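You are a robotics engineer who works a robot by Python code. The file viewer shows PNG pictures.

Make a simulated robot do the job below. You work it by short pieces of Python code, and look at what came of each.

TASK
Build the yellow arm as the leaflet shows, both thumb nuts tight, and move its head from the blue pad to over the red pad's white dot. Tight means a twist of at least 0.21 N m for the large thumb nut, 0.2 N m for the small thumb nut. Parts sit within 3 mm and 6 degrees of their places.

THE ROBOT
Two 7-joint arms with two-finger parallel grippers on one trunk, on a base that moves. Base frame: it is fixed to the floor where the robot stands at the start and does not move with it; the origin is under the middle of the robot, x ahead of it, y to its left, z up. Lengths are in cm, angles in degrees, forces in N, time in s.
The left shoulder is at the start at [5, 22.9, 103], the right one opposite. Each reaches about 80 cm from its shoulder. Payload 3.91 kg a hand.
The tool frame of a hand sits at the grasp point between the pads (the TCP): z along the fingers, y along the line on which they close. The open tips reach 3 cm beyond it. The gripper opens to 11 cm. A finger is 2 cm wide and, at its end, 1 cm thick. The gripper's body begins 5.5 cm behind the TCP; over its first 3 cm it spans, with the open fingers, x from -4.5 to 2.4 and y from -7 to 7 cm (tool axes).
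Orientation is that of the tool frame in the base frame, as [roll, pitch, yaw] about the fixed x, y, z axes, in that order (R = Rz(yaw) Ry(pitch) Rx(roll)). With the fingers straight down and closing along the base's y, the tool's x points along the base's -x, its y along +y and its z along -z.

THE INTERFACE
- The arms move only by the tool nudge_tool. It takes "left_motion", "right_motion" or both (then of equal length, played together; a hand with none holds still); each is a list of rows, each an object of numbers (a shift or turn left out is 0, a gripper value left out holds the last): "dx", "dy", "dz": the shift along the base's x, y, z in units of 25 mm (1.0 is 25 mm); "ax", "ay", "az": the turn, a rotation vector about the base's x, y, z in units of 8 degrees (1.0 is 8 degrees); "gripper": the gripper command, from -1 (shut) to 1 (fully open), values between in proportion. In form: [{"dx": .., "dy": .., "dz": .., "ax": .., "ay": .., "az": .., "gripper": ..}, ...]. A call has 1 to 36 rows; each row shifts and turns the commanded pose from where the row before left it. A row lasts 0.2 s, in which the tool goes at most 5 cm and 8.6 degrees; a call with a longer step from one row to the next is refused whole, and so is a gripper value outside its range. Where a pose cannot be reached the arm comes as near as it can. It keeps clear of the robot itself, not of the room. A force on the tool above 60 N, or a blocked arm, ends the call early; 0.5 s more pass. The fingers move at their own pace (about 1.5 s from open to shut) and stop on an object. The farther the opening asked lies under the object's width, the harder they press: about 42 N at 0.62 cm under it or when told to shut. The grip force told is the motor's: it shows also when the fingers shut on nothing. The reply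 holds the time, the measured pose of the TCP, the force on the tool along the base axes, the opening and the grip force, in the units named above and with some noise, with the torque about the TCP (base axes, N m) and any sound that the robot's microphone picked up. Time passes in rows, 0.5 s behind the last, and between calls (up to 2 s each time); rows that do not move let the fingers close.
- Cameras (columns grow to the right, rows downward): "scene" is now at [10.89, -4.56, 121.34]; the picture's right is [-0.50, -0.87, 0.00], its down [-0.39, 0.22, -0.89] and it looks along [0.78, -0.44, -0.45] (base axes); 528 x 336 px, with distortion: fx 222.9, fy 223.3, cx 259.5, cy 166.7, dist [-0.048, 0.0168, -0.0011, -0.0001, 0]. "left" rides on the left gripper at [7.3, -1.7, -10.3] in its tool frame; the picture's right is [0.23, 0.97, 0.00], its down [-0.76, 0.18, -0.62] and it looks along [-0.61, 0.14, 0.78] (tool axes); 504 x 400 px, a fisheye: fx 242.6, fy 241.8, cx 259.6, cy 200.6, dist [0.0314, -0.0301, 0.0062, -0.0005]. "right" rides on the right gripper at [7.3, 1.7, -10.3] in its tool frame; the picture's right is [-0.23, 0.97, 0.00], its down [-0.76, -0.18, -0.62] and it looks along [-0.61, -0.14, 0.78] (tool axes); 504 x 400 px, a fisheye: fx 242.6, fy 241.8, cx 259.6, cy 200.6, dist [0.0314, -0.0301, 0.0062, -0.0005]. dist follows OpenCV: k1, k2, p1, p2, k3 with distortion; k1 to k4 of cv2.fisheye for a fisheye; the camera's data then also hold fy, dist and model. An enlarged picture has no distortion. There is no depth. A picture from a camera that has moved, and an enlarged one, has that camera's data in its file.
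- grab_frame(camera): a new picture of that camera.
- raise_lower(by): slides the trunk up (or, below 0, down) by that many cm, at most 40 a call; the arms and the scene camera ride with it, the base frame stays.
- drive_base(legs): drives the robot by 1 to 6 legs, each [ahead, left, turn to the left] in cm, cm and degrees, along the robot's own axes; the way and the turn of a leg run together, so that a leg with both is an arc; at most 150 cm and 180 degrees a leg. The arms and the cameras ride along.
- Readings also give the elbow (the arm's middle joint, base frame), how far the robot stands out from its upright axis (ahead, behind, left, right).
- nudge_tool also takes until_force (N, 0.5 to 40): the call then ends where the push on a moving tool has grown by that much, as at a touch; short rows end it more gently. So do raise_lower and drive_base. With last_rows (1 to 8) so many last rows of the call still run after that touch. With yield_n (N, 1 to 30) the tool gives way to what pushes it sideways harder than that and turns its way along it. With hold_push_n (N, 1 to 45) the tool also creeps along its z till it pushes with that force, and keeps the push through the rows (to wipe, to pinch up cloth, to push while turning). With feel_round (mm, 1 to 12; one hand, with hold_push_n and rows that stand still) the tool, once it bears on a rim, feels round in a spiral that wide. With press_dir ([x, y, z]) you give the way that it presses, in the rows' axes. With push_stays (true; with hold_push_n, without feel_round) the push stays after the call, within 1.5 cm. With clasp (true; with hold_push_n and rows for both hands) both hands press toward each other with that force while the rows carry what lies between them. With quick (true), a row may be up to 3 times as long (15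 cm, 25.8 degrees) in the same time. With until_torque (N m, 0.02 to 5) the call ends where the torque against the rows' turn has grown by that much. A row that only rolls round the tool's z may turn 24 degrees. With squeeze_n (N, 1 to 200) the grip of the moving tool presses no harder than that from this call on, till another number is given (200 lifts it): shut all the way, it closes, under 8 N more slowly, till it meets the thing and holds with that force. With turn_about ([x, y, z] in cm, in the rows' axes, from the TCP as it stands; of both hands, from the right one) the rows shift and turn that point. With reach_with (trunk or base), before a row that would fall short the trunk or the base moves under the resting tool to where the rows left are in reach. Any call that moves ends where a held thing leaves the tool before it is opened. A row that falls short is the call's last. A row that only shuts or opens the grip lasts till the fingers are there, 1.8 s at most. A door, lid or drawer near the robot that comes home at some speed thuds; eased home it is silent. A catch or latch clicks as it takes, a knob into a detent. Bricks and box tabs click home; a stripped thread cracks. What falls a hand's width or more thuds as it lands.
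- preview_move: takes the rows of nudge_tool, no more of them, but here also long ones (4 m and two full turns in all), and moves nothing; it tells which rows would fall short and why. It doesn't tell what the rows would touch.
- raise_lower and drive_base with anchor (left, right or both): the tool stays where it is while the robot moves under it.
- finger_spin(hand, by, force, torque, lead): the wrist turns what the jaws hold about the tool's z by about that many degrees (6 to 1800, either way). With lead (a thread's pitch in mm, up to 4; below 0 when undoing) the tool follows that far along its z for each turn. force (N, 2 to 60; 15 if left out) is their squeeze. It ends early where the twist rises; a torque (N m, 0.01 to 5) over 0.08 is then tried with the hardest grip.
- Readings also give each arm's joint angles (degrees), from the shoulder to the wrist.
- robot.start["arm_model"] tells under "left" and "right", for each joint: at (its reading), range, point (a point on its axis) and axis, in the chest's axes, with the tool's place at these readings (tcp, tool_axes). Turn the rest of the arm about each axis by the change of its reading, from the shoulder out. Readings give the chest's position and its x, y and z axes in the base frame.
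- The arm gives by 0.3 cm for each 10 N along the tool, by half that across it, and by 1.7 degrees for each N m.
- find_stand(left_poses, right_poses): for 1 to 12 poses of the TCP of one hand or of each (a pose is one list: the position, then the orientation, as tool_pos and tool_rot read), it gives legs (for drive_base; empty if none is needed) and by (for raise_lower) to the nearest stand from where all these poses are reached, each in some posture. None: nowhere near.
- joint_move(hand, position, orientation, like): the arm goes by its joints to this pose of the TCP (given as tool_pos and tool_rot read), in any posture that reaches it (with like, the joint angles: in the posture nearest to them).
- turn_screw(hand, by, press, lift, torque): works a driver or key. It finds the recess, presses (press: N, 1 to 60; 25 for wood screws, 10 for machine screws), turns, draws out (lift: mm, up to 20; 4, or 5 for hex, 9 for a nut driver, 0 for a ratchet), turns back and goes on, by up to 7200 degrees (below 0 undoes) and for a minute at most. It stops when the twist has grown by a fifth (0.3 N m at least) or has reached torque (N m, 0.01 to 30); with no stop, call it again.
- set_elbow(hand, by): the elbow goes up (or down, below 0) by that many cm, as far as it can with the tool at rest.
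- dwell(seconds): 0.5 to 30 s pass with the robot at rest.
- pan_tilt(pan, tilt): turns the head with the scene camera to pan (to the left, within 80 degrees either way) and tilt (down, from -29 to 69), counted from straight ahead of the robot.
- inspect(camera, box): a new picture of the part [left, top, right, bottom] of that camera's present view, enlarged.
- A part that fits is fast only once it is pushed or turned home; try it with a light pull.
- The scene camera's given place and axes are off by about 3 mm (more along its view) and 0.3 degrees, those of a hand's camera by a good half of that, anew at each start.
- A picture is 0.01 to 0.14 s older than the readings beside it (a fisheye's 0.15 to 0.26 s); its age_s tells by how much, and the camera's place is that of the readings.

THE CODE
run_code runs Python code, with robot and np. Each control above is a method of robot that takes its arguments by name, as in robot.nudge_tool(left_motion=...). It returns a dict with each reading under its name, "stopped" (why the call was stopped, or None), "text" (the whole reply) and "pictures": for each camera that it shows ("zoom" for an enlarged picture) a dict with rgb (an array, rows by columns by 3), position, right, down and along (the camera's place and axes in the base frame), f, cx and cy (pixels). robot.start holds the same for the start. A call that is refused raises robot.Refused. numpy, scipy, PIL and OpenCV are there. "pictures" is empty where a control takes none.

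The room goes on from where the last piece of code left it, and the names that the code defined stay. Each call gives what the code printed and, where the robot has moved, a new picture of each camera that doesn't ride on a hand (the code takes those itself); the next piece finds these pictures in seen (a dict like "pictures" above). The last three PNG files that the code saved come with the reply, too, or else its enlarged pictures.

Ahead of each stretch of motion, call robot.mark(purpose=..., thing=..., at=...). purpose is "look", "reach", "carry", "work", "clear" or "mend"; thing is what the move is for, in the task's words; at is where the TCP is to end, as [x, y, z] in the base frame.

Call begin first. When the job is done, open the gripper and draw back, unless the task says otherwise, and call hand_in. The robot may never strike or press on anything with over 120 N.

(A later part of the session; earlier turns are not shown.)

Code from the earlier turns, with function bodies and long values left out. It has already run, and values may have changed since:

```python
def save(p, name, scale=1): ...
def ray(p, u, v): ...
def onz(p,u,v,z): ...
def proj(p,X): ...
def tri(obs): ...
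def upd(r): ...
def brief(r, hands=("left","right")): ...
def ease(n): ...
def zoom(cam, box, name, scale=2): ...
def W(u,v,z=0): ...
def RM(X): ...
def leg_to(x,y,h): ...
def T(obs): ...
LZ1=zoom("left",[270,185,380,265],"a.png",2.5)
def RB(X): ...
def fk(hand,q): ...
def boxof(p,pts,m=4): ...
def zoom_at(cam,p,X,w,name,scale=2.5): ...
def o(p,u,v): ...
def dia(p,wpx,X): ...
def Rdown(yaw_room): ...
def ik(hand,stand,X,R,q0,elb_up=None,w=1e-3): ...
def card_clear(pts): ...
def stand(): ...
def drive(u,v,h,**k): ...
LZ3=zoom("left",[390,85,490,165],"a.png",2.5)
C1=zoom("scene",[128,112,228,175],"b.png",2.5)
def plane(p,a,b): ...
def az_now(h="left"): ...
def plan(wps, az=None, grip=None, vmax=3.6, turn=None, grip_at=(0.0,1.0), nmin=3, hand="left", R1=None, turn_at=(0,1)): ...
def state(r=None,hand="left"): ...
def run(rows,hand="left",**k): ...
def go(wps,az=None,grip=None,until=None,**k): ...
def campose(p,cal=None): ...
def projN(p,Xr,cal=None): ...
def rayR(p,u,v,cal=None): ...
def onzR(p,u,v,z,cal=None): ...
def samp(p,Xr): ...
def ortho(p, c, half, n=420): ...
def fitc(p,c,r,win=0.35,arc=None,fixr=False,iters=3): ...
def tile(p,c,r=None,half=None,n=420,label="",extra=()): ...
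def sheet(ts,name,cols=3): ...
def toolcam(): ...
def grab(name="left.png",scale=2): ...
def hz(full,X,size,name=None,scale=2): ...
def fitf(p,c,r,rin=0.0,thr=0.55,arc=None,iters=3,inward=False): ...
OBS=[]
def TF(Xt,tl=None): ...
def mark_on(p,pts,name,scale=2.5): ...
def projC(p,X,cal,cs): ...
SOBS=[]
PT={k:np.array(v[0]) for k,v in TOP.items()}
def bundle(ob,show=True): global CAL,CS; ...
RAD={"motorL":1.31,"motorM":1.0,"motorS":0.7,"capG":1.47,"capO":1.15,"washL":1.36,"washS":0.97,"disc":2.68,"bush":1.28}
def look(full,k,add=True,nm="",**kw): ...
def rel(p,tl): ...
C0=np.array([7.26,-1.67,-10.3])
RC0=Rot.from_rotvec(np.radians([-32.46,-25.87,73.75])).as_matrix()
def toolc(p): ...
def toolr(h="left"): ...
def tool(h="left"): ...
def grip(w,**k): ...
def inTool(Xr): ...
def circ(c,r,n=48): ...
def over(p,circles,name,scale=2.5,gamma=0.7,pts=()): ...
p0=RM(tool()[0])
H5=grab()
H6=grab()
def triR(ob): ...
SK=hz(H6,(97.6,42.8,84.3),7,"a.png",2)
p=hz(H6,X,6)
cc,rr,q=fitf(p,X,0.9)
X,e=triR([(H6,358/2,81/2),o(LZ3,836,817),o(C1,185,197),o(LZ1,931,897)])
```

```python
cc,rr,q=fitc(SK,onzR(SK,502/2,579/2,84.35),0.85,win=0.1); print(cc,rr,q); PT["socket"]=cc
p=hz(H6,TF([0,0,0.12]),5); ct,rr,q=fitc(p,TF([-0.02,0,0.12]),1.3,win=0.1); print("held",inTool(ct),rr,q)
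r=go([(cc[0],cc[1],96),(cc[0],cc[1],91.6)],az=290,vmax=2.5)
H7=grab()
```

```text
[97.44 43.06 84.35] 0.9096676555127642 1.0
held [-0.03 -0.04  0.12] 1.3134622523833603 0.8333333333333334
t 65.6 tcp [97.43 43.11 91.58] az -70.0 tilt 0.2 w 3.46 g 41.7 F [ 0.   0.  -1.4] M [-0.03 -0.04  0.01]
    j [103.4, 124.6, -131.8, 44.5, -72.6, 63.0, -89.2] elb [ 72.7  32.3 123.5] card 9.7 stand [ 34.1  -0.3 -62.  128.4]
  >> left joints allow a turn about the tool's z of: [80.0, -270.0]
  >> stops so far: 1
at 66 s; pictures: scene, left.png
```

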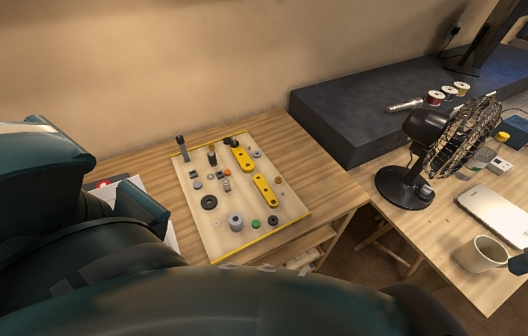

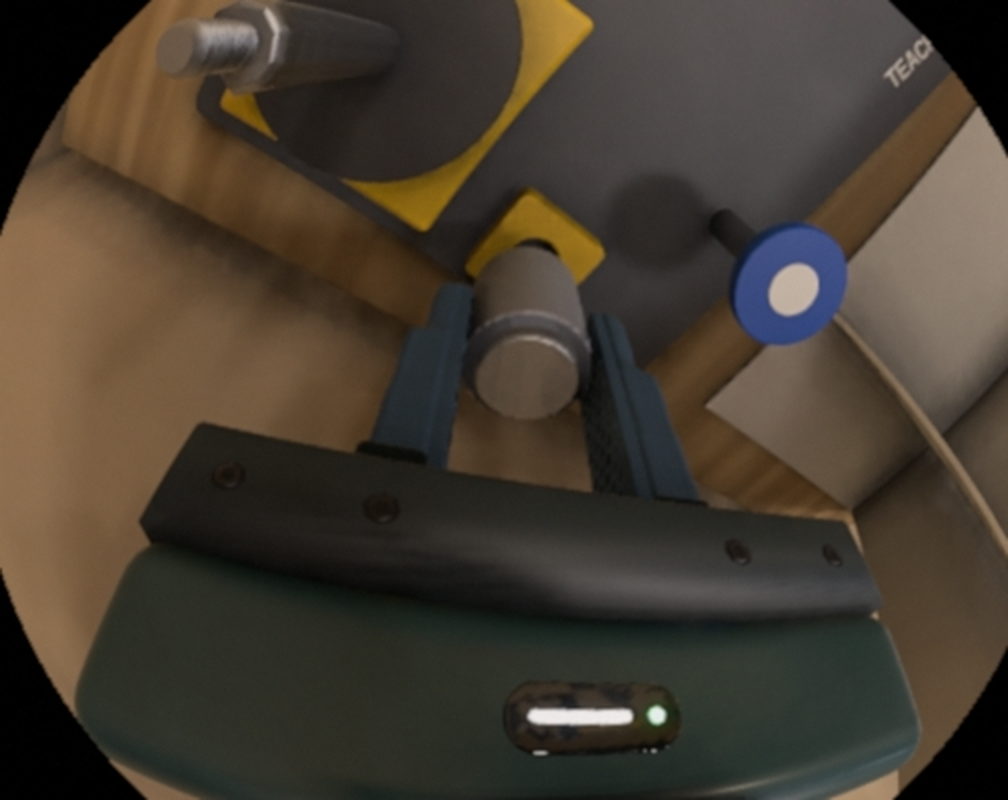

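```python
p=hz(H7,PT["blue"],5); cc,rr,q=fitf(p,PT["blue"],0.9); print(cc,rr,q); OBS.append(("blue",p,projN(p,cc)[0],rr,"H7"))
PZ7=hz(H7,(105.7,38.8,95),4.2,"b.png",2)
SK7=hz(H7,PT["socket"],7)
over(SK7,[(PT["socket"],0.91)],"a.png",2)
bundle(OBS+SOBS+[("red",C1,np.array([978,497])/2.5-.3,0,"man"),("red",LZ3,np.array([256,845])/2.5-.3,0,"man")],show=False); print(PT["blue"],PT["red"])
```

```text
[91.71 36.96 89.42] 0.8873414644670535 1.0
hand [-0.26 -0.14  0.12] [0.05 0.08 0.18] sd [0.02 0.03 0.08] [0.05 0.04 0.07]
scene [-0.    0.1  -0.51] [ 0.2   0.05 -0.08] finger [0.98 0.1  2.99] rms 2.9336367555905345
[92.7  37.   90.62] [101.62  18.52  89.16]
at 66 s; pictures: b.png, a.png
```

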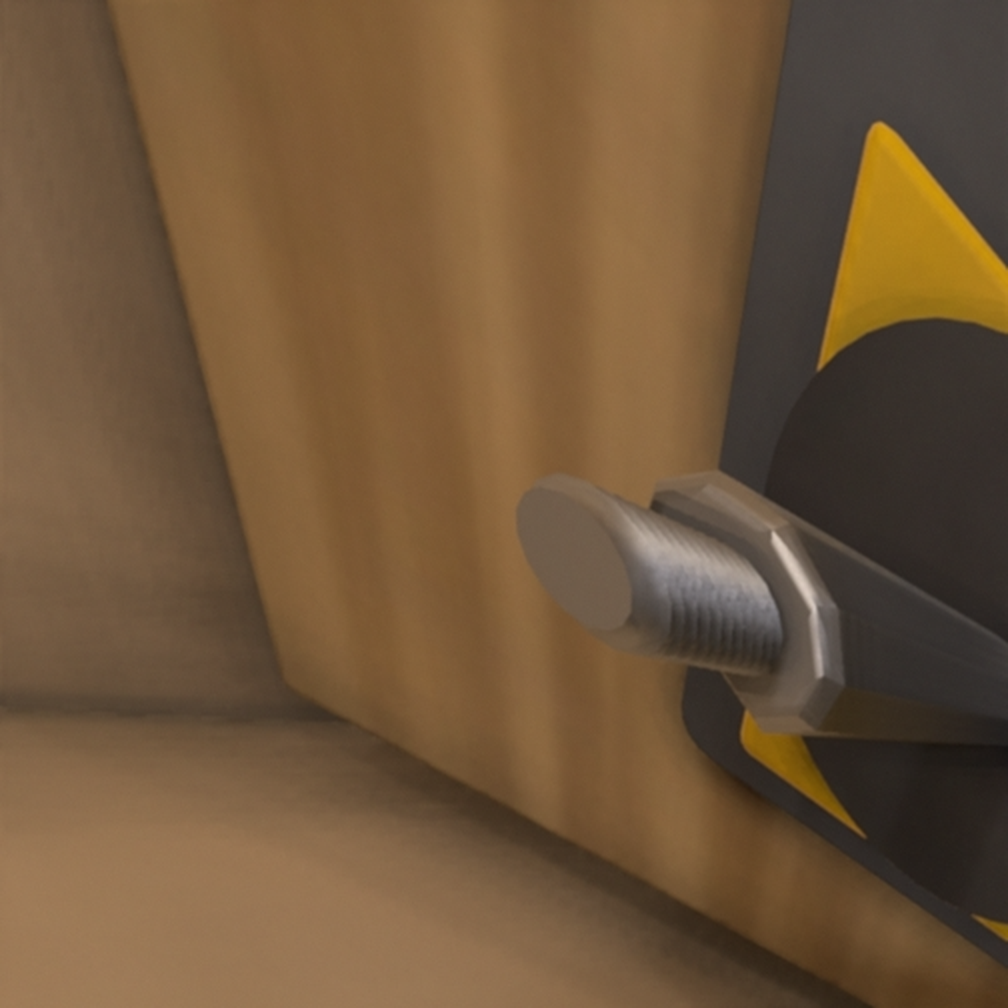

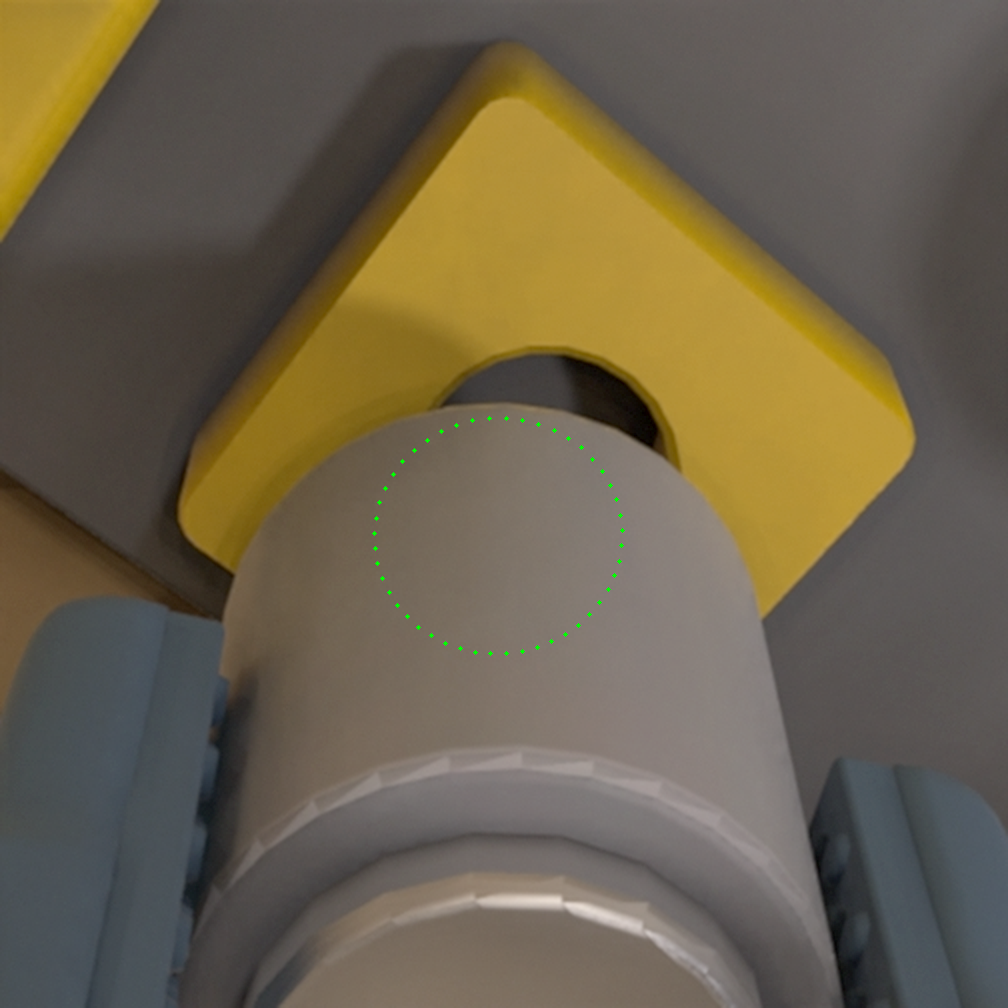

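```python
r=upd(robot.dwell(seconds=0.5)); state(r)
H8=grab(None)
OBS=[x for x in OBS if x[4] in ("H4","LZ2","HZ0","C")]
bundle(OBS+SOBS)
p=hz(H8,(91.7,37,89.2),5); cc,rr,q=fitf(p,(91.7,37,89.2),0.9); print("blue",cc,rr,q); OBS.append(("blue",p,projN(p,cc)[0],rr,"H8")); PT["blue"]=cc
PZ8=hz(H8,(105.7,38.8,95),4.2)
SK8=hz(H8,PT["socket"],7)
cs,rr,q=fitc(SK8,(97.3,42.45,84.35),0.91,win=0.2,arc=[(-120,-20)],fixr=True); print(cs,rr,q)
over(SK8,[(cs,0.91)],"a.png",2)
```

```text
t 66.1 tcp [97.41 43.12 91.59] az -69.9 tilt 0.2 w 3.46 g 41.7 F [-0.47  0.17 -2.2 ] M [0.02 0.01 0.01]
    j [103.4, 124.6, -131.7, 44.5, -72.6, 63.1, -89.3] elb [ 72.7  32.3 123.5] card 9.7 stand [ 34.1  -0.3 -62.  128.4]
  >> stops so far: 1
hand [-0.25 -0.15  0.18] [0.07 0.12 0.11] sd [0.02 0.03 0.13] [0.09 0.05 0.1 ]
scene [-0.14  0.06 -0.42] [ 0.13  0.14 -0.04] finger [0.97 0.09 3.  ] rms 0.4003918714106553
bush [110.95 -19.85  81.64] [9081144.46 2545129.68 8388608.  ] []
capG [92.61 -8.53 84.  ] [0.13 0.05 0.18] [('HZ0', 0.4, 0.1), ('LZ2', 0.1, -0.4)]
capO [ 93.09 -19.76  84.07] [0.05 0.04 0.12] [('LZ2', -0.1, -0.0), ('H4', 0.0, -0.1)]
disc [84.38 -9.8  83.84] [0.1  0.04 0.17] [('HZ0', -0.1, -0.0), ('LZ2', 0.0, -0.0)]
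motorL [98.17 -8.58 89.11] [0.14 0.06 0.19] [('HZ0', 0.0, 0.2)]
motorM [100.04 -16.8   88.58] [0.05 0.05 0.14] [('H4', -0.1, 0.0)]
motorS [ 86.64 -17.    87.58] [0.05 0.04 0.12] [('HZ0', 0.3, -0.1), ('LZ2', -0.0, 0.2), ('H4', -0.1, 0.0)]
washL [ 94.67 -13.77  83.04] [0.05 0.04 0.12] [('HZ0', 0.0, -0.1), ('LZ2', 0.2, 0.2), ('H4', 0.1, 0.0)]
washS [76.52 -9.37 83.06] [0.1  0.04 0.23] [('HZ0', 0.0, 0.1), ('LZ2', -0.1, -0.2)]
blue [91.48 36.96 89.2 ] 0.9030110086286394 1.0
[97.38 42.52 84.35] 0.91 1.0
at 66 s; pictures: scene, a.png
```

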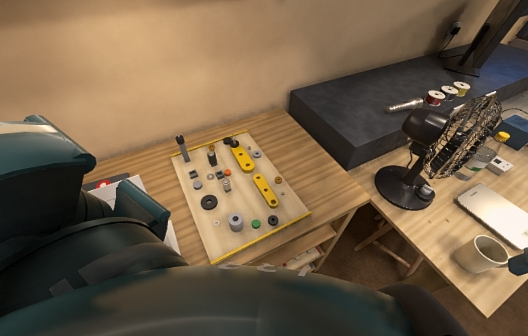

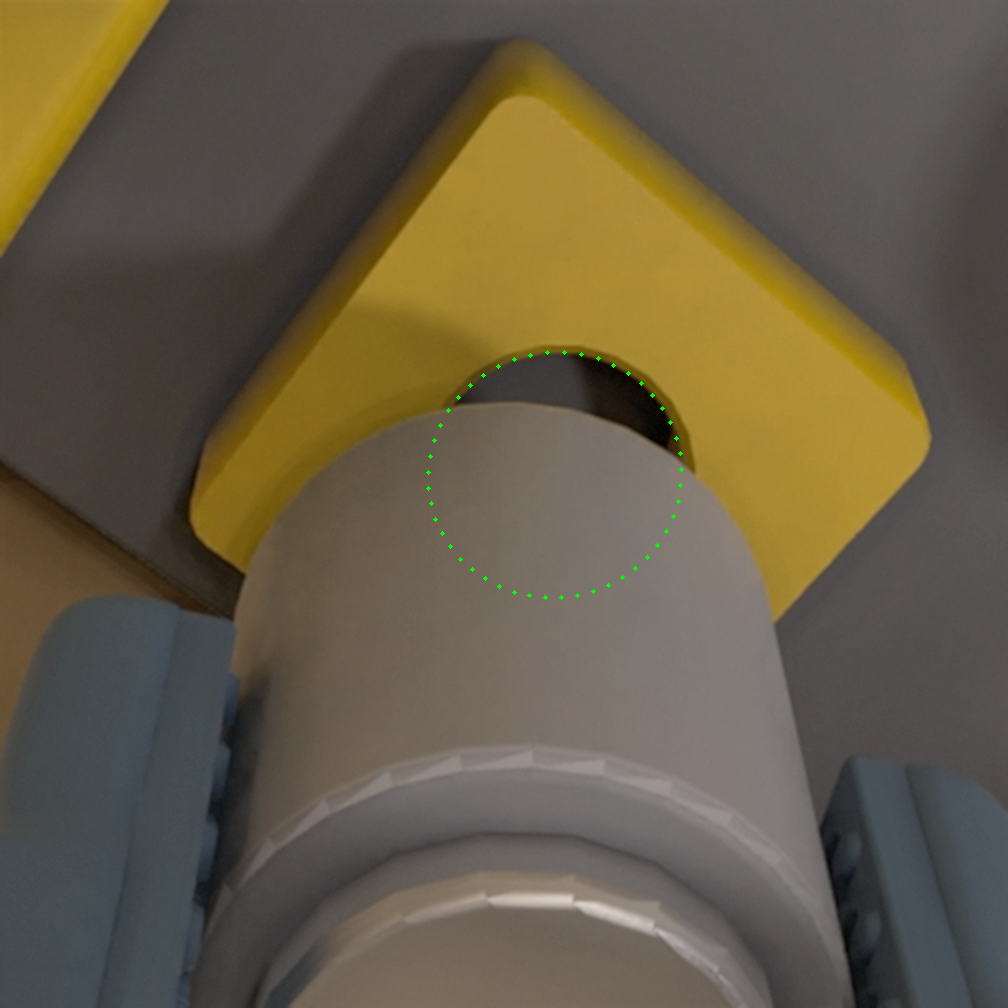

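```python
PT["bush"]=np.array([107.24,-18.77,85.1])
X,e=triR([(SK8,*projN(SK8,cs)[0]),(LZ3,755/2.5-.3,540/2.5-.3)]); print("socket",X,e)
X2,e=triR([(p,*projN(p,PT["blue"])[0]),(LZ3,748/2.5-.3,480/2.5-.3)]); print("blue",X2,e)
ph=hz(H8,TF([0,0,0.3]),5); ct,rr,q=fitc(ph,TF([0.05,0,0.3]),1.3,win=0.15); print("held",inTool(ct),rr,q)
sheet([tile(ph,ct,rr,n=400)],"a.png")
```

```text
socket [97.38 42.52 84.34] [0.0, 0.06]
blue [91.63 36.96 89.38] [0.0, 0.09]
held [-0.14  0.02  0.3 ] 1.322296774643707 0.8444444444444444
at 66 s; pictures: a.png
```

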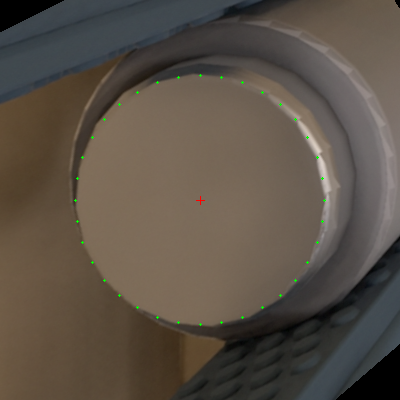

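```python
PT["socket"]=X; PT["blue"]=X2
def go(wps,az=None,grip=None,until=None,rest=2,kw={},**k):
    rows=plan(wps,az,grip,**k)
    t=robot.preview_move(left_motion=rows[:36])["text"]
    if "every row is in reach" not in t: raise RuntimeError(t)
    rows=rows+[{"dx":0.0}]*(rest if not until else 0)
    kw=dict(kw); 
    if until: kw["until_force"]=until
    return run(rows,**kw)
r=go([(97.41,42.44,91.2),(97.41,42.44,89.2)],az=290,vmax=0.35,until=8)
H9=grab()
```

```text
t 69.1 tcp [97.49 42.71 89.53] az -70.0 tilt 0.1 w 3.46 g 41.6 F [1.03 1.78 4.2 ] M [ 0.18 -0.08  0.  ]
    j [111.0, 125.1, -133.9, 41.6, -77.8, 63.6, -89.6] elb [ 72.7  31.4 121.5] card 8.0 stand [ 34.1  -0.3 -62.  128.6]
  >> left joints allow a turn about the tool's z of: [80.0, -260.0]
  >> heard: snap
  >> stops so far: 1
at 69 s; pictures: scene, left.png
```

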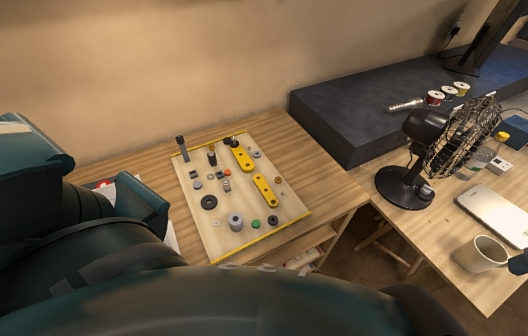

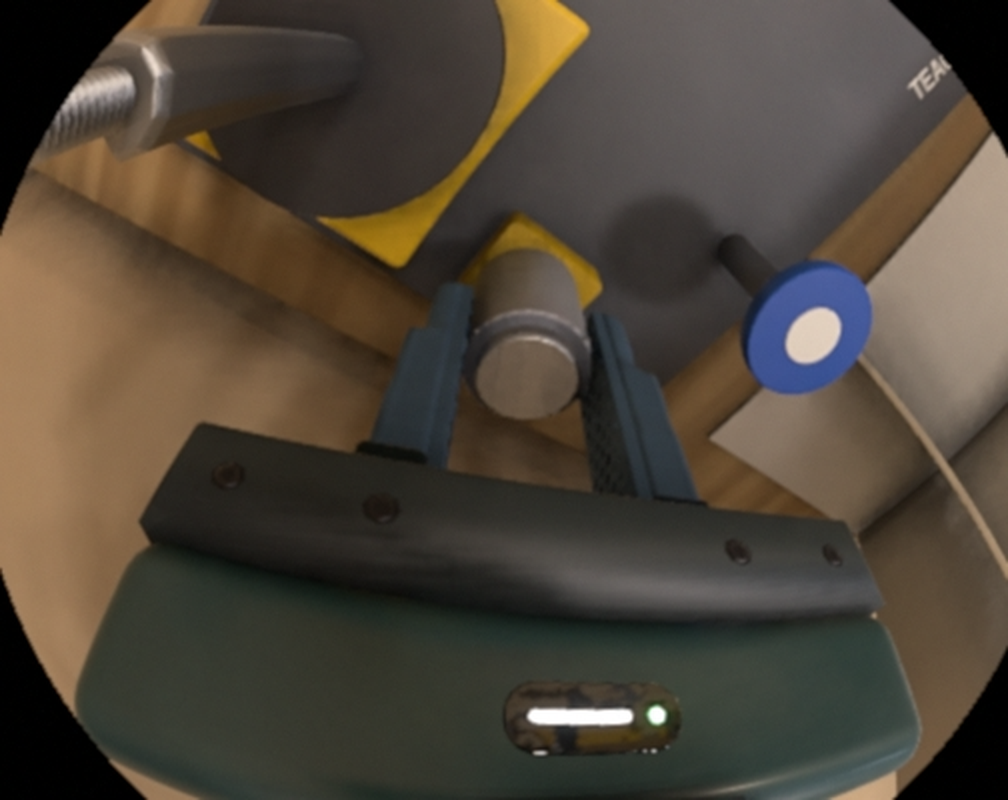

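```python
r=upd(robot.dwell(seconds=0.5)); state(r); print(RM(toolr()[0]))
H9=grab(None)
p=hz(H9,PT["blue"],5); cc,rr,q=fitf(p,PT["blue"],0.9); print("blue",cc,rr,q,PT["blue"])
SK9=hz(H9,PT["socket"],8)
over(SK9,[(PT["socket"],1.8)],"a.png",2)
print("corner now",onzR(SK8,522/2,96/2,84.34),onzR(SK,470/2,309/2,84.34))
```

```text
t 69.6 tcp [97.5  42.71 89.53] az -70.0 tilt 0.1 w 3.46 g 42.0 F [0.34 1.98 5.3 ] M [ 0.19 -0.13 -0.02]
    j [110.9, 125.1, -133.9, 41.7, -77.8, 63.6, -89.6] elb [ 72.7  31.4 121.5] card 8.0 stand [ 34.1  -0.3 -62.  128.6]
  >> stops so far: 1
[97.34 42.6  89.45]
blue [91.8  37.08 89.38] 0.8916818341966928 1.0 [91.63 36.96 89.38]
corner now [99.01 40.5  84.34] [99.06 41.04 84.34]
at 70 s; pictures: scene, a.png
```

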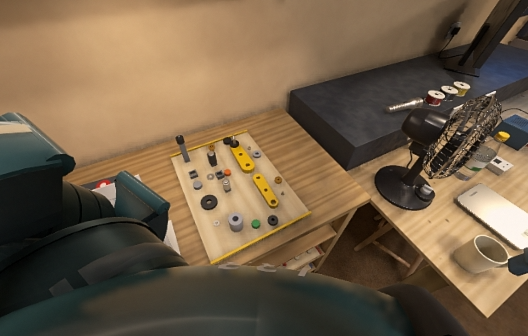

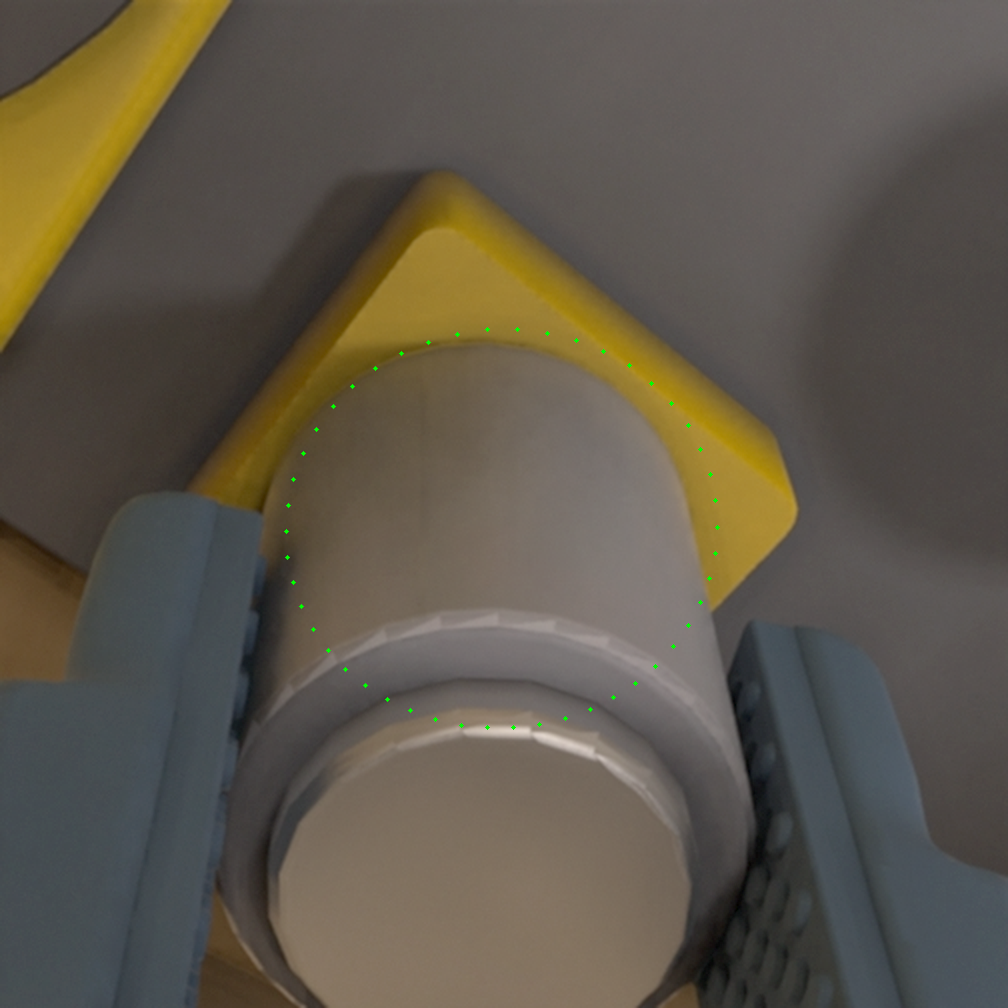

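```python
_state=state
def state(r=None,hand="left"):
    _state(r,hand); print("    reading-camera", RM(toolr()[0])-RM(tool()[0]))
robot.mark(purpose="clear", thing="large grey motor", at=list(W(97.5,42.6,99)))
r=grip(5.2)
robot.mark(purpose="reach", thing="black cap", at=list(W(109.3,-25.8,86.1)))
p0=RM(tool()[0])
r=go([(p0[0],p0[1],95),(97.5,36,101),(100,18,102),(107,2,101)],az=360,grip=5.4,rest=0,turn_at=(0.25,1))
r=drive(33.9,-27.5,-62); state(r)
r=upd(robot.dwell(seconds=0.5))
H10=grab()
```

```text
t 70.5 tcp [97.51 42.69 89.53] az -70.0 tilt 0.1 w 5.14 g 0.1 F [-0.27 -0.5  -0.3 ] M [-0.02 -0.01 -0.01]
    j [110.6, 125.2, -133.7, 42.1, -77.8, 63.5, -89.4] elb [ 72.8  31.8 121.4] card 8.0 stand [ 34.1  -0.3 -62.  128.6]
  >> left joints allow a turn about the tool's z of: [80.0, -260.0]
  >> stops so far: 1
    reading-camera [-0.16 -0.11 -0.08]
t 75.0 tcp [106.86   1.87 100.66] az -0.4 tilt 0.6 w 5.36 g 0.0 F [-1.09 -0.54 -0.3 ] M [-0.01 -0.01 -0.01]
    j [70.7, 92.7, -87.5, 74.2, -84.3, 73.8, 42.4] elb [ 84.1  20.1 127.6] card 19.3 stand [ 34.1  -0.3 -62.  127.5]
  >> left joints allow a turn about the tool's z of: [210.0, -130.0]
  >> stops so far: 1
    reading-camera [-0.03 -0.   -0.16]
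leg [ 23.9 -12.9   0. ] stand [ 34.01 -27.34 -62.   127.72] None
t 77.2 tcp [106.49 -25.38 100.45] az -0.4 tilt 0.5 w 5.36 g 0.1 F [-0.06 -1.17  0.1 ] M [ 0.03 -0.    0.01]
    j [70.7, 92.7, -87.5, 74.2, -84.3, 73.7, 42.4] elb [ 84.   -7.  127.7] card 22.1 stand [ 34.  -27.3 -62.  127.7]
  >> stops so far: 1
    reading-camera [0.06 0.08 0.15]
at 78 s; pictures: scene, left.png
```

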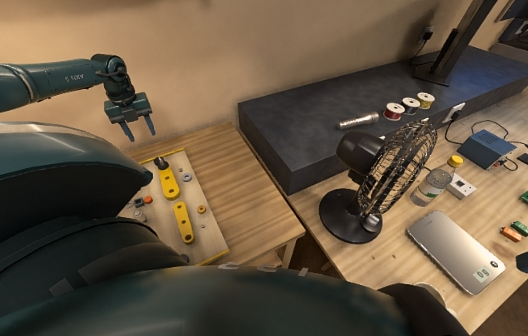

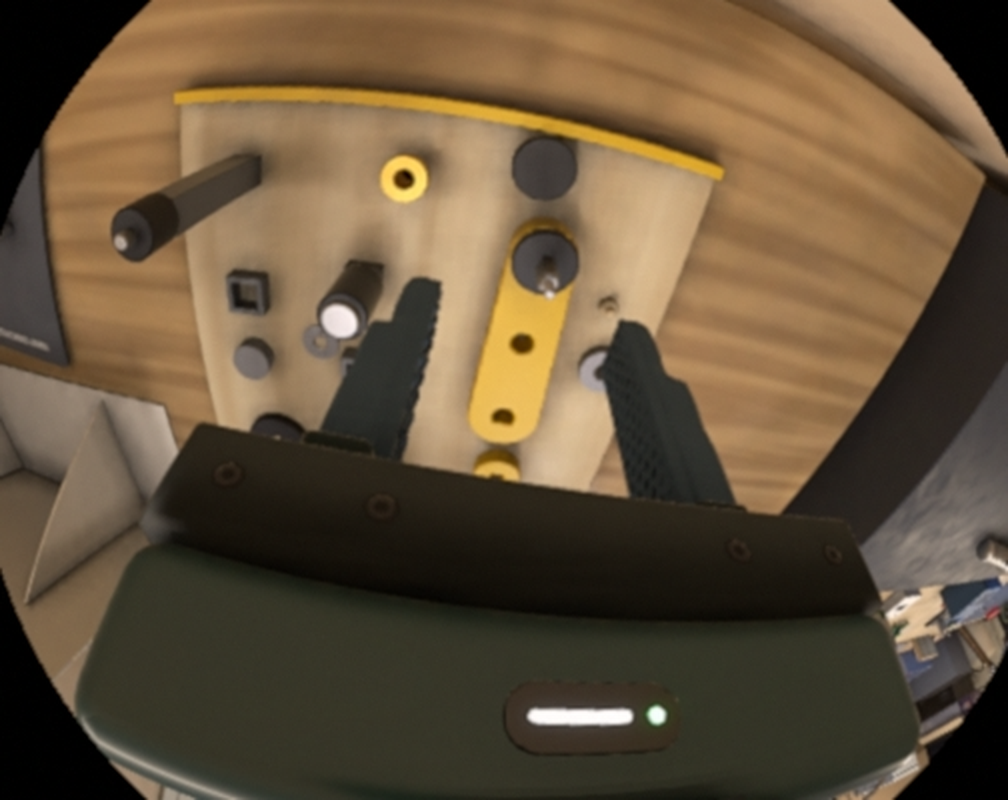

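```python
state()
PT["capK"]=np.array([109.2,-25.7,84.05]); RAD["capK"]=1.75
ts=[]
for k in ("capK","bush","motorM","capG"):
    p,cc,rr,q=look(H10,k,nm="H10"); ts.append(tile(p,cc,rr,label=k,n=300))
sheet(ts,"a.png",4)
LK1=hz(H10,(98.5,-27,85),15,"b.png",2)
EP=hz(H10,(104,-27,88),5,"c.png",2)
```

```text
t 77.7 tcp [106.49 -25.39 100.45] az -0.4 tilt 0.5 w 5.36 g 0.0 F [-0.61 -0.39  0.2 ] M [-0.    0.01 -0.04]
    j [70.7, 92.7, -87.5, 74.2, -84.3, 73.7, 42.4] elb [ 84.   -7.1 127.6] card 22.1 stand [ 34.  -27.4 -62.  127.7]
    reading-camera [0.07 0.08 0.15]
capK [109.   -26.19  84.05] r 1.706 q 0.81 off [-0.2  -0.49  0.  ]
bush [107.27 -18.98  85.1 ] r 1.253 q 1.00 off [ 0.03 -0.21  0.  ]
motorM [100.02 -16.92  88.58] r 1.001 q 0.90 off [-0.02 -0.12  0.  ]
capG [92.57 -8.63 84.  ] r 1.474 q 0.94 off [-0.04 -0.1   0.  ]
at 78 s; pictures: a.png, b.png, c.png
```

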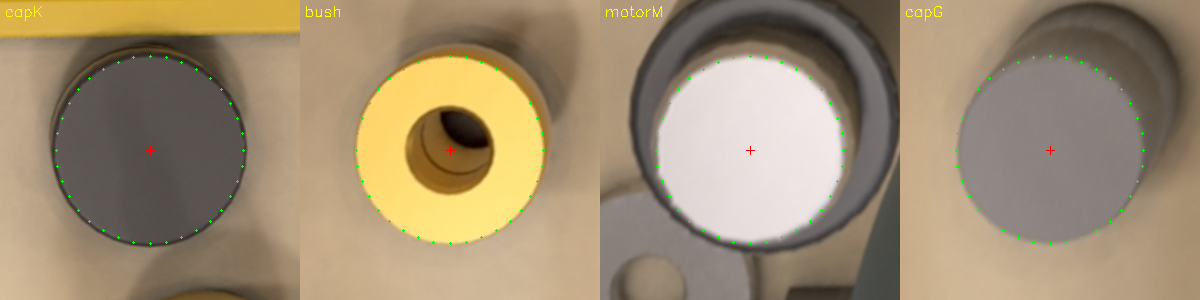

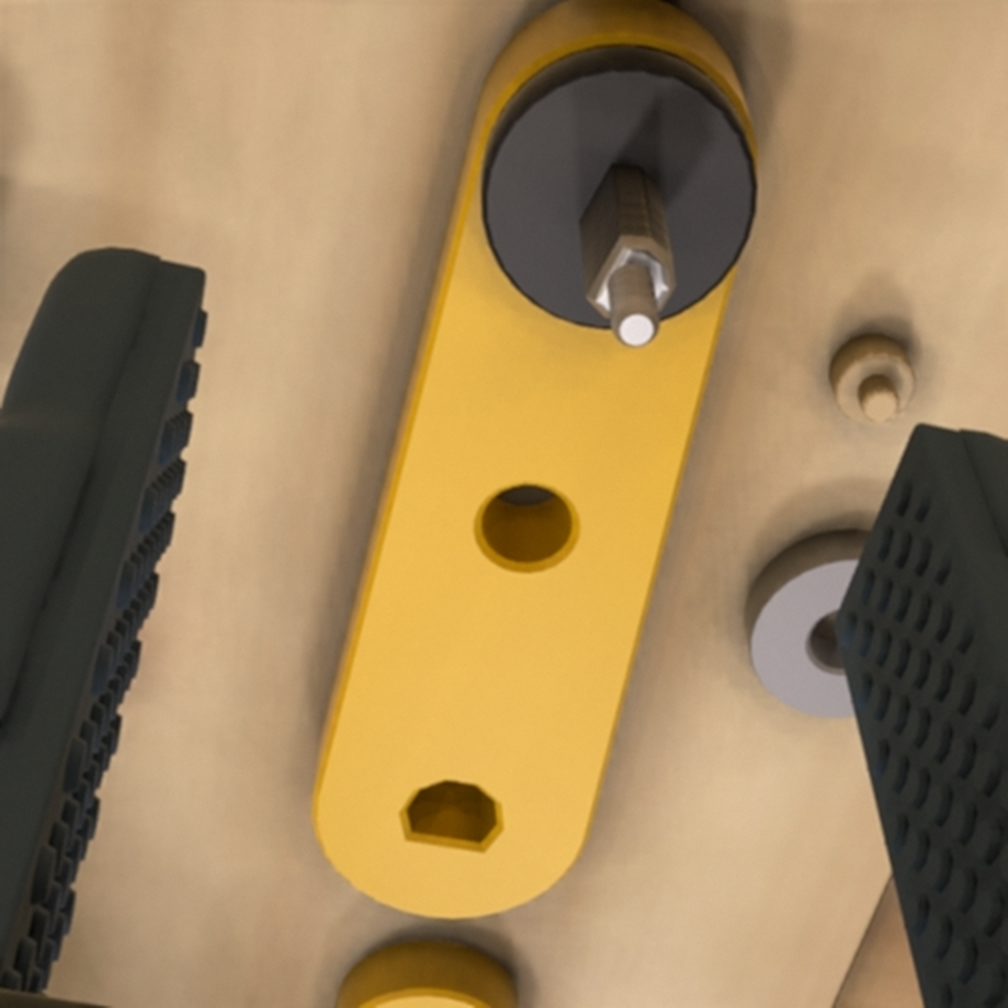

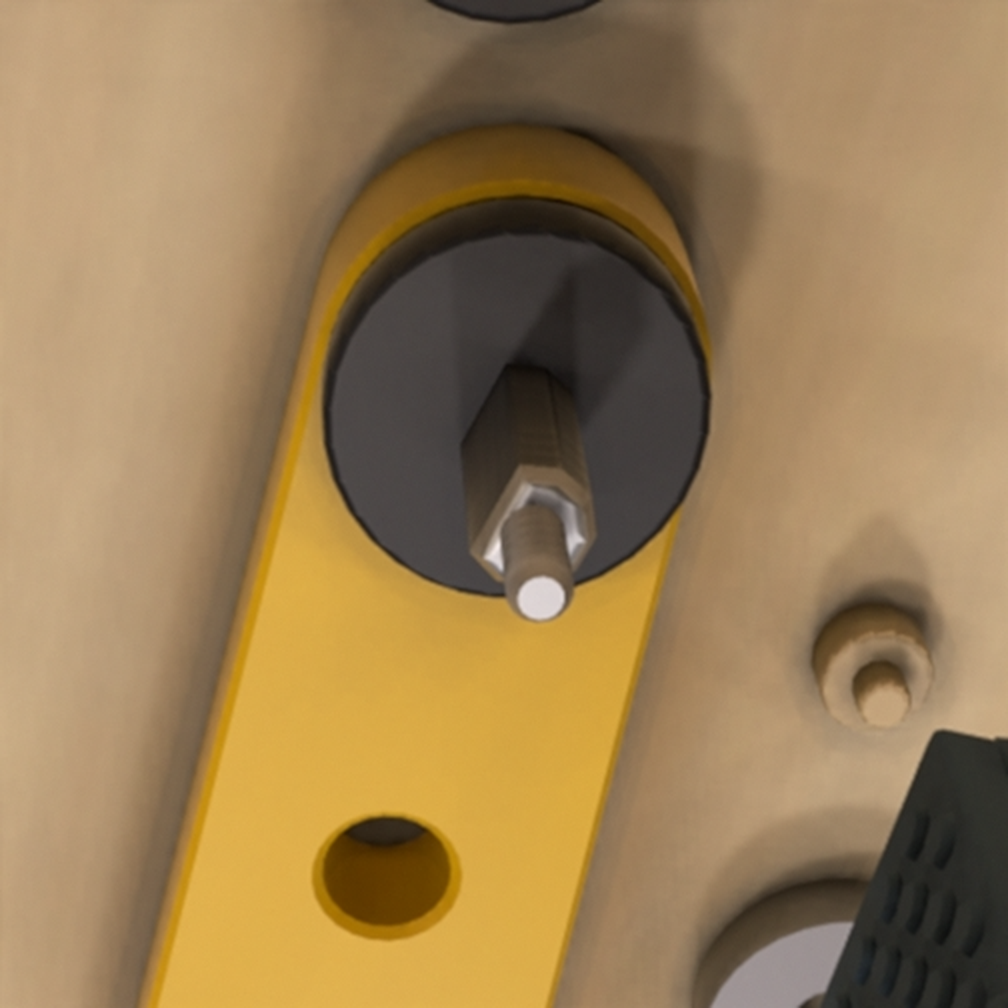

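```python
def fixp(p):
    pr,Rr=toolr(); Rc=Rr@RC0
    p["raw"]={k:p[k] for k in("position","right","down","along")}
    p.update(position=pr+Rr@C0,right=Rc[:,0],down=Rc[:,1],along=Rc[:,2],hand=True,tool=(pr,Rr)); return p
def tool(h="left"): return toolr(h)
def state(r=None,hand="left"): _state(r,hand)
def grab(name="left.png",scale=2):
    p=fixp(robot.grab_frame(camera="left")["pictures"]["left"])
    if name: save(p,name,scale)
    return p
def hz(full,X,size,name=None,scale=2):
    X=np.array(X,float); u,v=projN(full,X)[0]; d=np.linalg.norm(W(*X)-full["position"]); w=max(size/d*242,84)
    b=np.array([u-w/2,v-w/2,u+w/2,v+w/2]); b[[0,2]]+=max(0,-b[0])-max(0,b[2]-504); b[[1,3]]+=max(0,-b[1])-max(0,b[3]-400)
    p=fixp(robot.inspect(camera="left",box=[int(round(x)) for x in b])["pictures"]["zoom"])
    if name: save(p,name,scale)
    return p
OBS=[x for x in OBS if x[4]!="H10"]
H10=grab(None)
for k in ("capK","bush","motorM","capG"):
    p,cc,rr,q=look(H10,k,nm="H10")
    if k in("capK","bush"): PT[k]=cc
LK1=hz(H10,(98.5,-27,85),15); EP=hz(H10,(104,-27,88),5)
c=PT["capK"]
r=go([(c[0],c[1],93),(c[0],c[1],88.2)],az=360,vmax=2.5)
H11=grab()
p,cc,rr,q=look(H11,"capK",nm="H11"); print(triR([(x[1],*x[2]) for x in OBS if x[0]=="capK"]))
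```

```text
capK [109.01 -26.12  84.05] r 1.717 q 0.82 off [-0.19 -0.42  0.  ]
bush [107.29 -18.87  85.1 ] r 1.258 q 1.00 off [ 0.05 -0.1   0.  ]
motorM [ 99.98 -16.78  88.58] r 1.009 q 0.89 off [-0.06  0.03  0.  ]
capG [92.47 -8.44 84.  ] r 1.489 q 0.94 off [-0.15  0.09  0.  ]
t 79.9 tcp [109.02 -26.06  88.42] az 0.0 tilt 0.3 w 5.36 g 0.1 F [-0.29 -0.09 -0.7 ] M [-0.01 -0.01 -0.01]
    j [56.7, 76.3, -92.6, 51.1, -72.6, 58.1, 32.2] elb [ 86.1 -13.8 122.4] card 22.8 stand [ 34.  -27.4 -62.  127.7]
  >> left joints allow a turn about the tool's z of: [200.0, -140.0]
  >> stops so far: 1
capK [109.28 -25.69  84.05] r 1.267 q 0.14 off [0.27 0.42 0.  ]
(array([108.23, -26.56,  79.7 ]), [0.0])
at 80 s; pictures: scene, left.png
```

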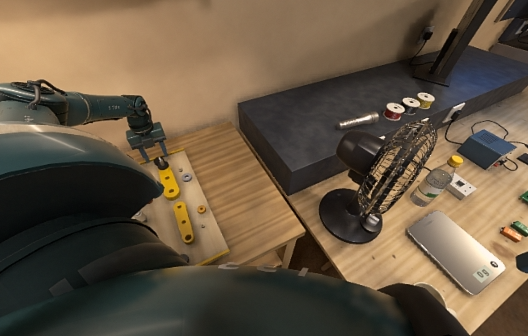

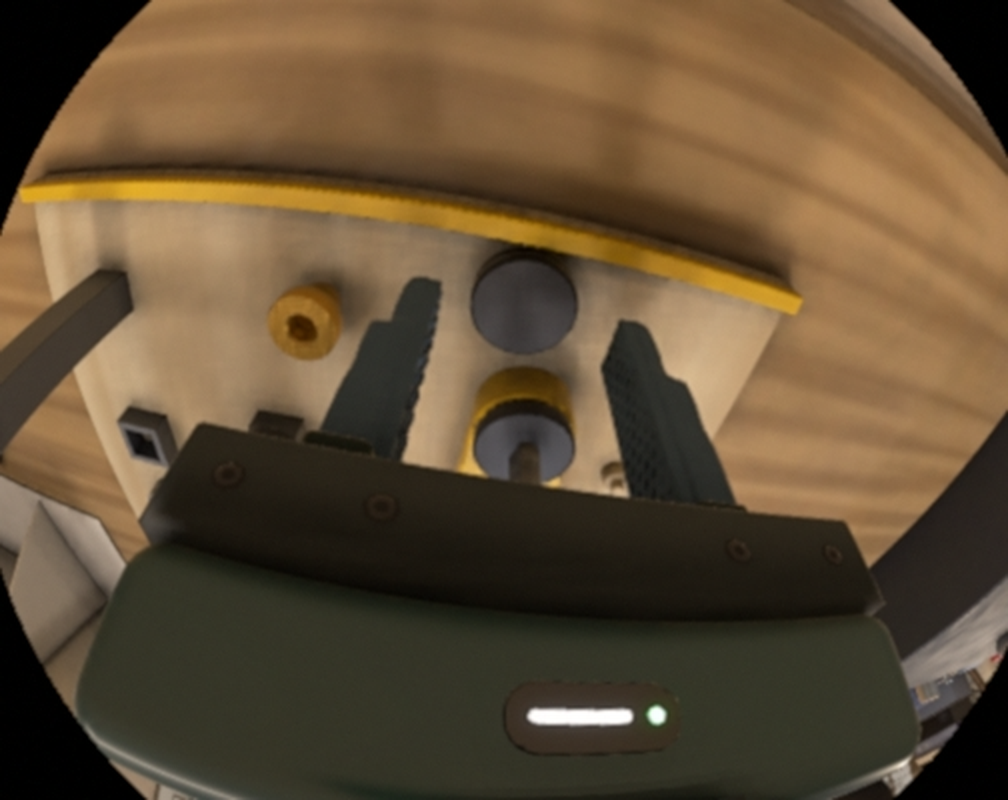

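```python
p=hz(H11,PT["capK"],5.5); cc,rr,q=fitc(p,PT["capK"],1.75,win=0.2,arc=[(70,290)]); print(cc,rr,q)
over(p,[(cc,rr),((cc[0],cc[1],82.9),1.8)],"a.png",2)
def touch(xy,zlow,f=3,back=0.1,az=None,step=0.3):
    rows=plan([(xy[0],xy[1],RM(tool()[0])[2]-0.6),(xy[0],xy[1],zlow)],az,vmax=step)
    rows=rows+[{"dz":back/2.5}]
    r=upd(robot.nudge_tool(left_motion=rows,until_force=f,last_rows=1)); state(r); return r
```

```text
[108.95 -26.03  84.05] 1.8103917238529181 1.0
at 80 s; pictures: a.png
```

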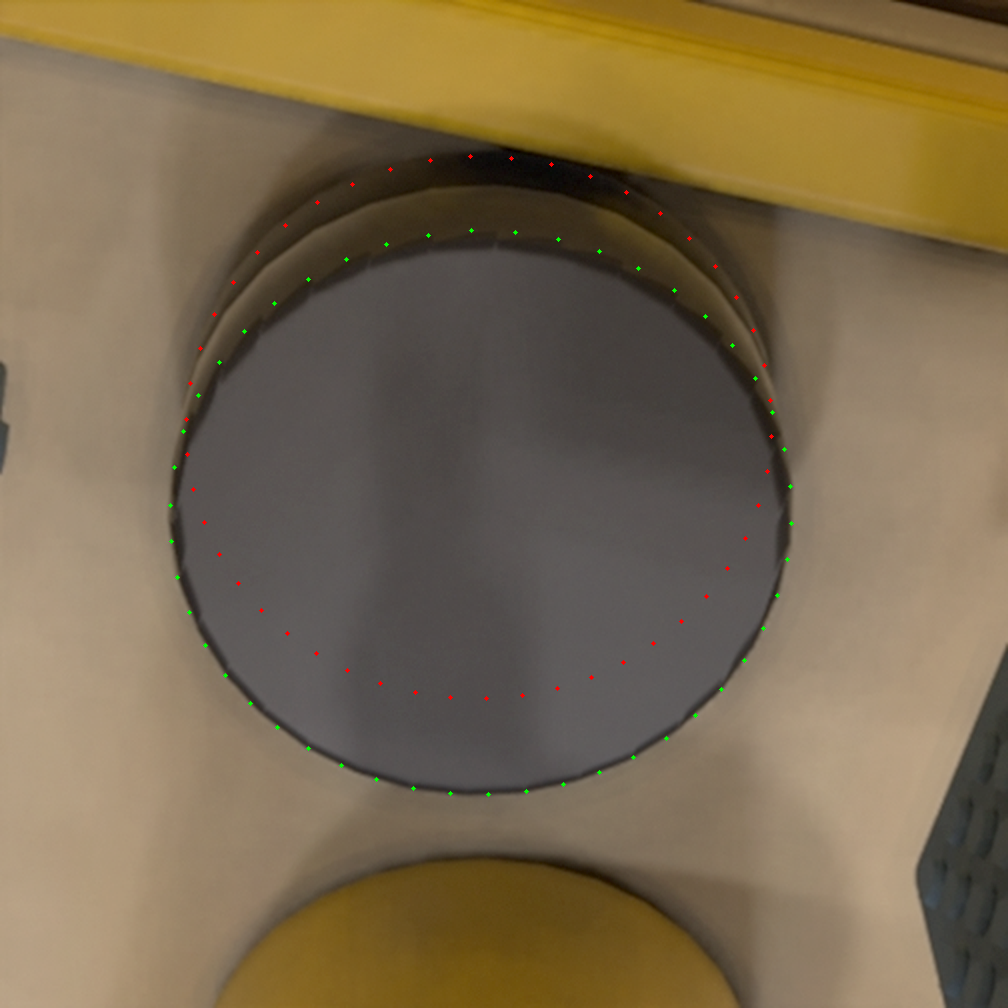

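```python
r=touch((108.97,-26.05),85.5,az=360)
```

```text
t 83.1 tcp [109.08 -26.09  85.99] az 0.1 tilt 0.3 w 5.36 g 0.1 F [-0.29  0.96  0.1 ] M [-0.02  0.03  0.02]
    j [53.4, 72.7, -92.2, 45.7, -69.2, 56.7, 29.0] elb [ 86.  -15.3 120.7] card 23.0 stand [ 34.  -27.4 -62.  127.7]
  >> left joints allow a turn about the tool's z of: [200.0, -140.0]
  >> a touch in row 11; it went on from row 14
  >> stops so far: 1
at 83 s; pictures: scene
```

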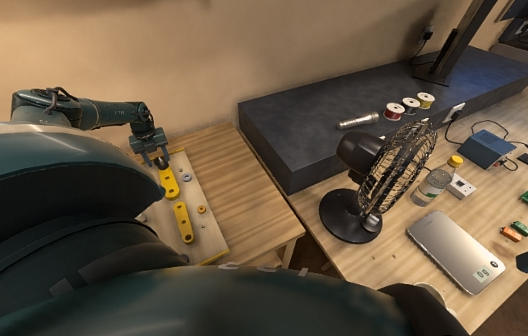

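```python
TRAY=82.9
r=grip(0)
zt=RM(tool()[0])[2]; HZ={"capK":(zt-84.05, zt-TRAY)}   # top and bottom below the TCP
robot.mark(purpose="carry", thing="black cap", at=list(W(97.4,42.6,91.8)))
p0=RM(tool()[0])
r=go([(p0[0],p0[1],90),(104,-23,100.5)],az=345,rest=0)
r=drive(33.9,0.5,-62); 
r=go([(99,22,101),(97.45,40,100),(97.45,42.6,96)],az=290)
H12=grab()
```

```text
t 83.9 tcp [109.08 -26.11  86.  ] az 0.1 tilt 0.3 w 3.46 g 41.8 F [ 0.45  0.24 -0.8 ] M [ 0.02  0.01 -0.02]
    j [53.4, 72.7, -92.2, 45.7, -69.2, 56.7, 29.0] elb [ 86.  -15.3 120.7] card 23.0 stand [ 34.  -27.4 -62.  127.7]
  >> left joints allow a turn about the tool's z of: [200.0, -140.0]
  >> stops so far: 1
t 86.0 tcp [103.69 -22.94 100.37] az -14.7 tilt 0.1 w 3.46 g 41.9 F [-0.32  0.01 -0.1 ] M [-0.02 -0.01  0.03]
    j [64.2, 99.2, -84.6, 83.2, -83.6, 70.6, 30.4] elb [ 82.4  -4.3 129.2] card 22.3 stand [ 34.  -27.4 -62.  127.7]
  >> left joints allow a turn about the tool's z of: [200.0, -140.0]
  >> stops so far: 1
leg [-24.7  13.    0. ] stand [ 33.69   0.65 -62.3  127.64] None
t 92.0 tcp [97.49 42.61 95.99] az -69.8 tilt 0.4 w 3.46 g 41.9 F [ 0.23 -0.77  0.3 ] M [-0.01 -0.01  0.01]
    j [86.9, 126.7, -120.9, 56.0, -68.5, 63.9, -83.5] elb [ 71.4  34.  127.6] card 13.5 stand [ 33.7   0.7 -62.4 127.5]
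  >> left joints allow a turn about the tool's z of: [90.0, -290.0]
  >> stops so far: 1
at 92 s; pictures: scene, left.png
```

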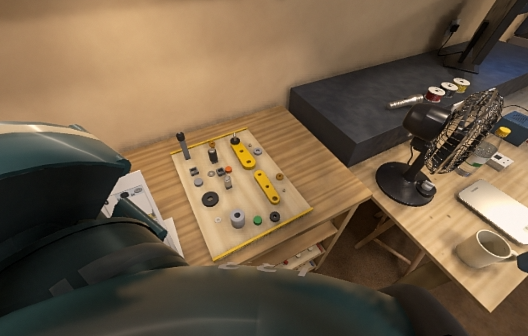

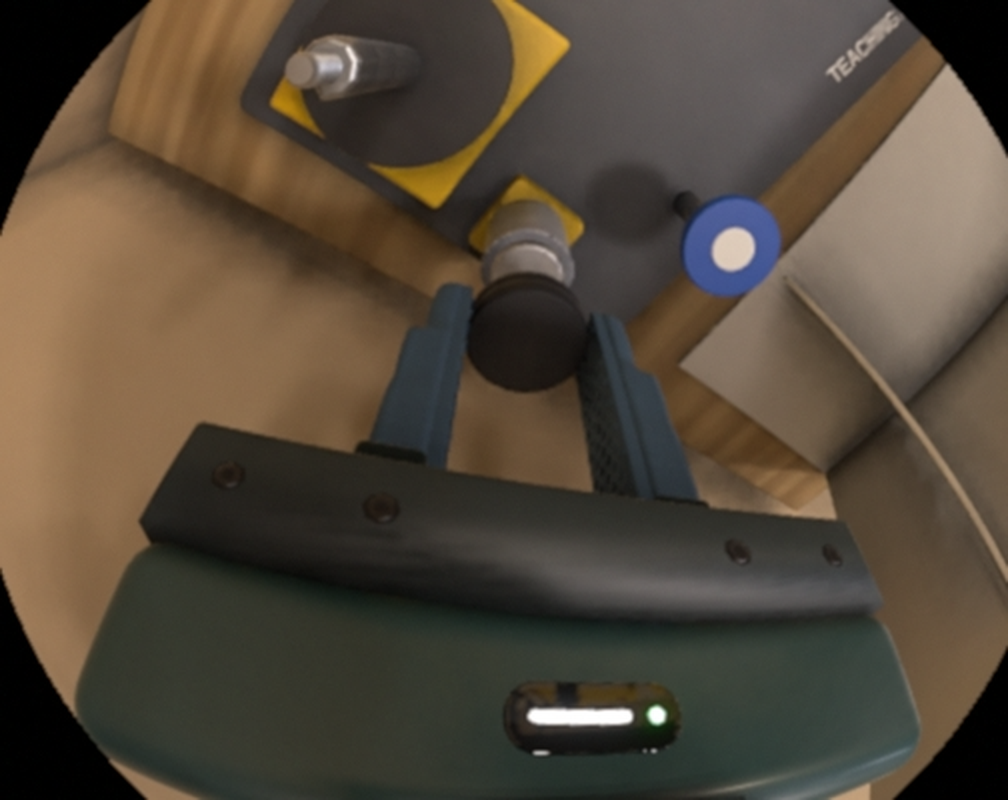

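```python
p=hz(H12,(97.4,42.6,89.2),6); cm,rr,q=fitc(p,(97.4,42.6,89.2),1.3,win=0.2,arc=[(-150,30)],fixr=True); print("motor",cm,rr,q)
over(p,[(cm,1.3),((cm[0],cm[1],88.65),1.8),((cm[0],cm[1],84.3),1.8)],"a.png",2)
def held(full,zt,r,arc=None,win=0.25,fixr=False,x0=(0,0)):
    p=hz(full,TF([x0[0],x0[1],zt]),3.2*r); a=az_now()
    c,rr,q=fitc(p,TF([x0[0],x0[1],zt]),r,win=win,arc=arc or [(a+80,a+310)],fixr=fixr); t=inTool(c); print("held",t,"r %.3f q %.2f"%(rr,q)); return p,c,rr,t
ph,c,rr,tK=held(H12,HZ["capK"][0],1.8); over(ph,[(c,rr)],"b.png",1.5)
p=hz(H12,PT["blue"],5); cc,rr,q=fitf(p,PT["blue"],0.9); print("blue",cc,rr,q,PT["blue"]); OBS.append(("blue",p,projN(p,cc)[0],rr,"H12"))
PZ12=hz(H12,(105.7,38.8,95),4.2,"c.png",2)
```

```text
motor [97.38 42.61 89.2 ] 1.3 0.9666666666666667
held [0.01 0.01 1.95] r 1.790 q 0.82
blue [91.74 36.99 89.38] 0.8869606975127239 1.0 [91.63 36.96 89.38]
at 92 s; pictures: a.png, b.png, c.png
```

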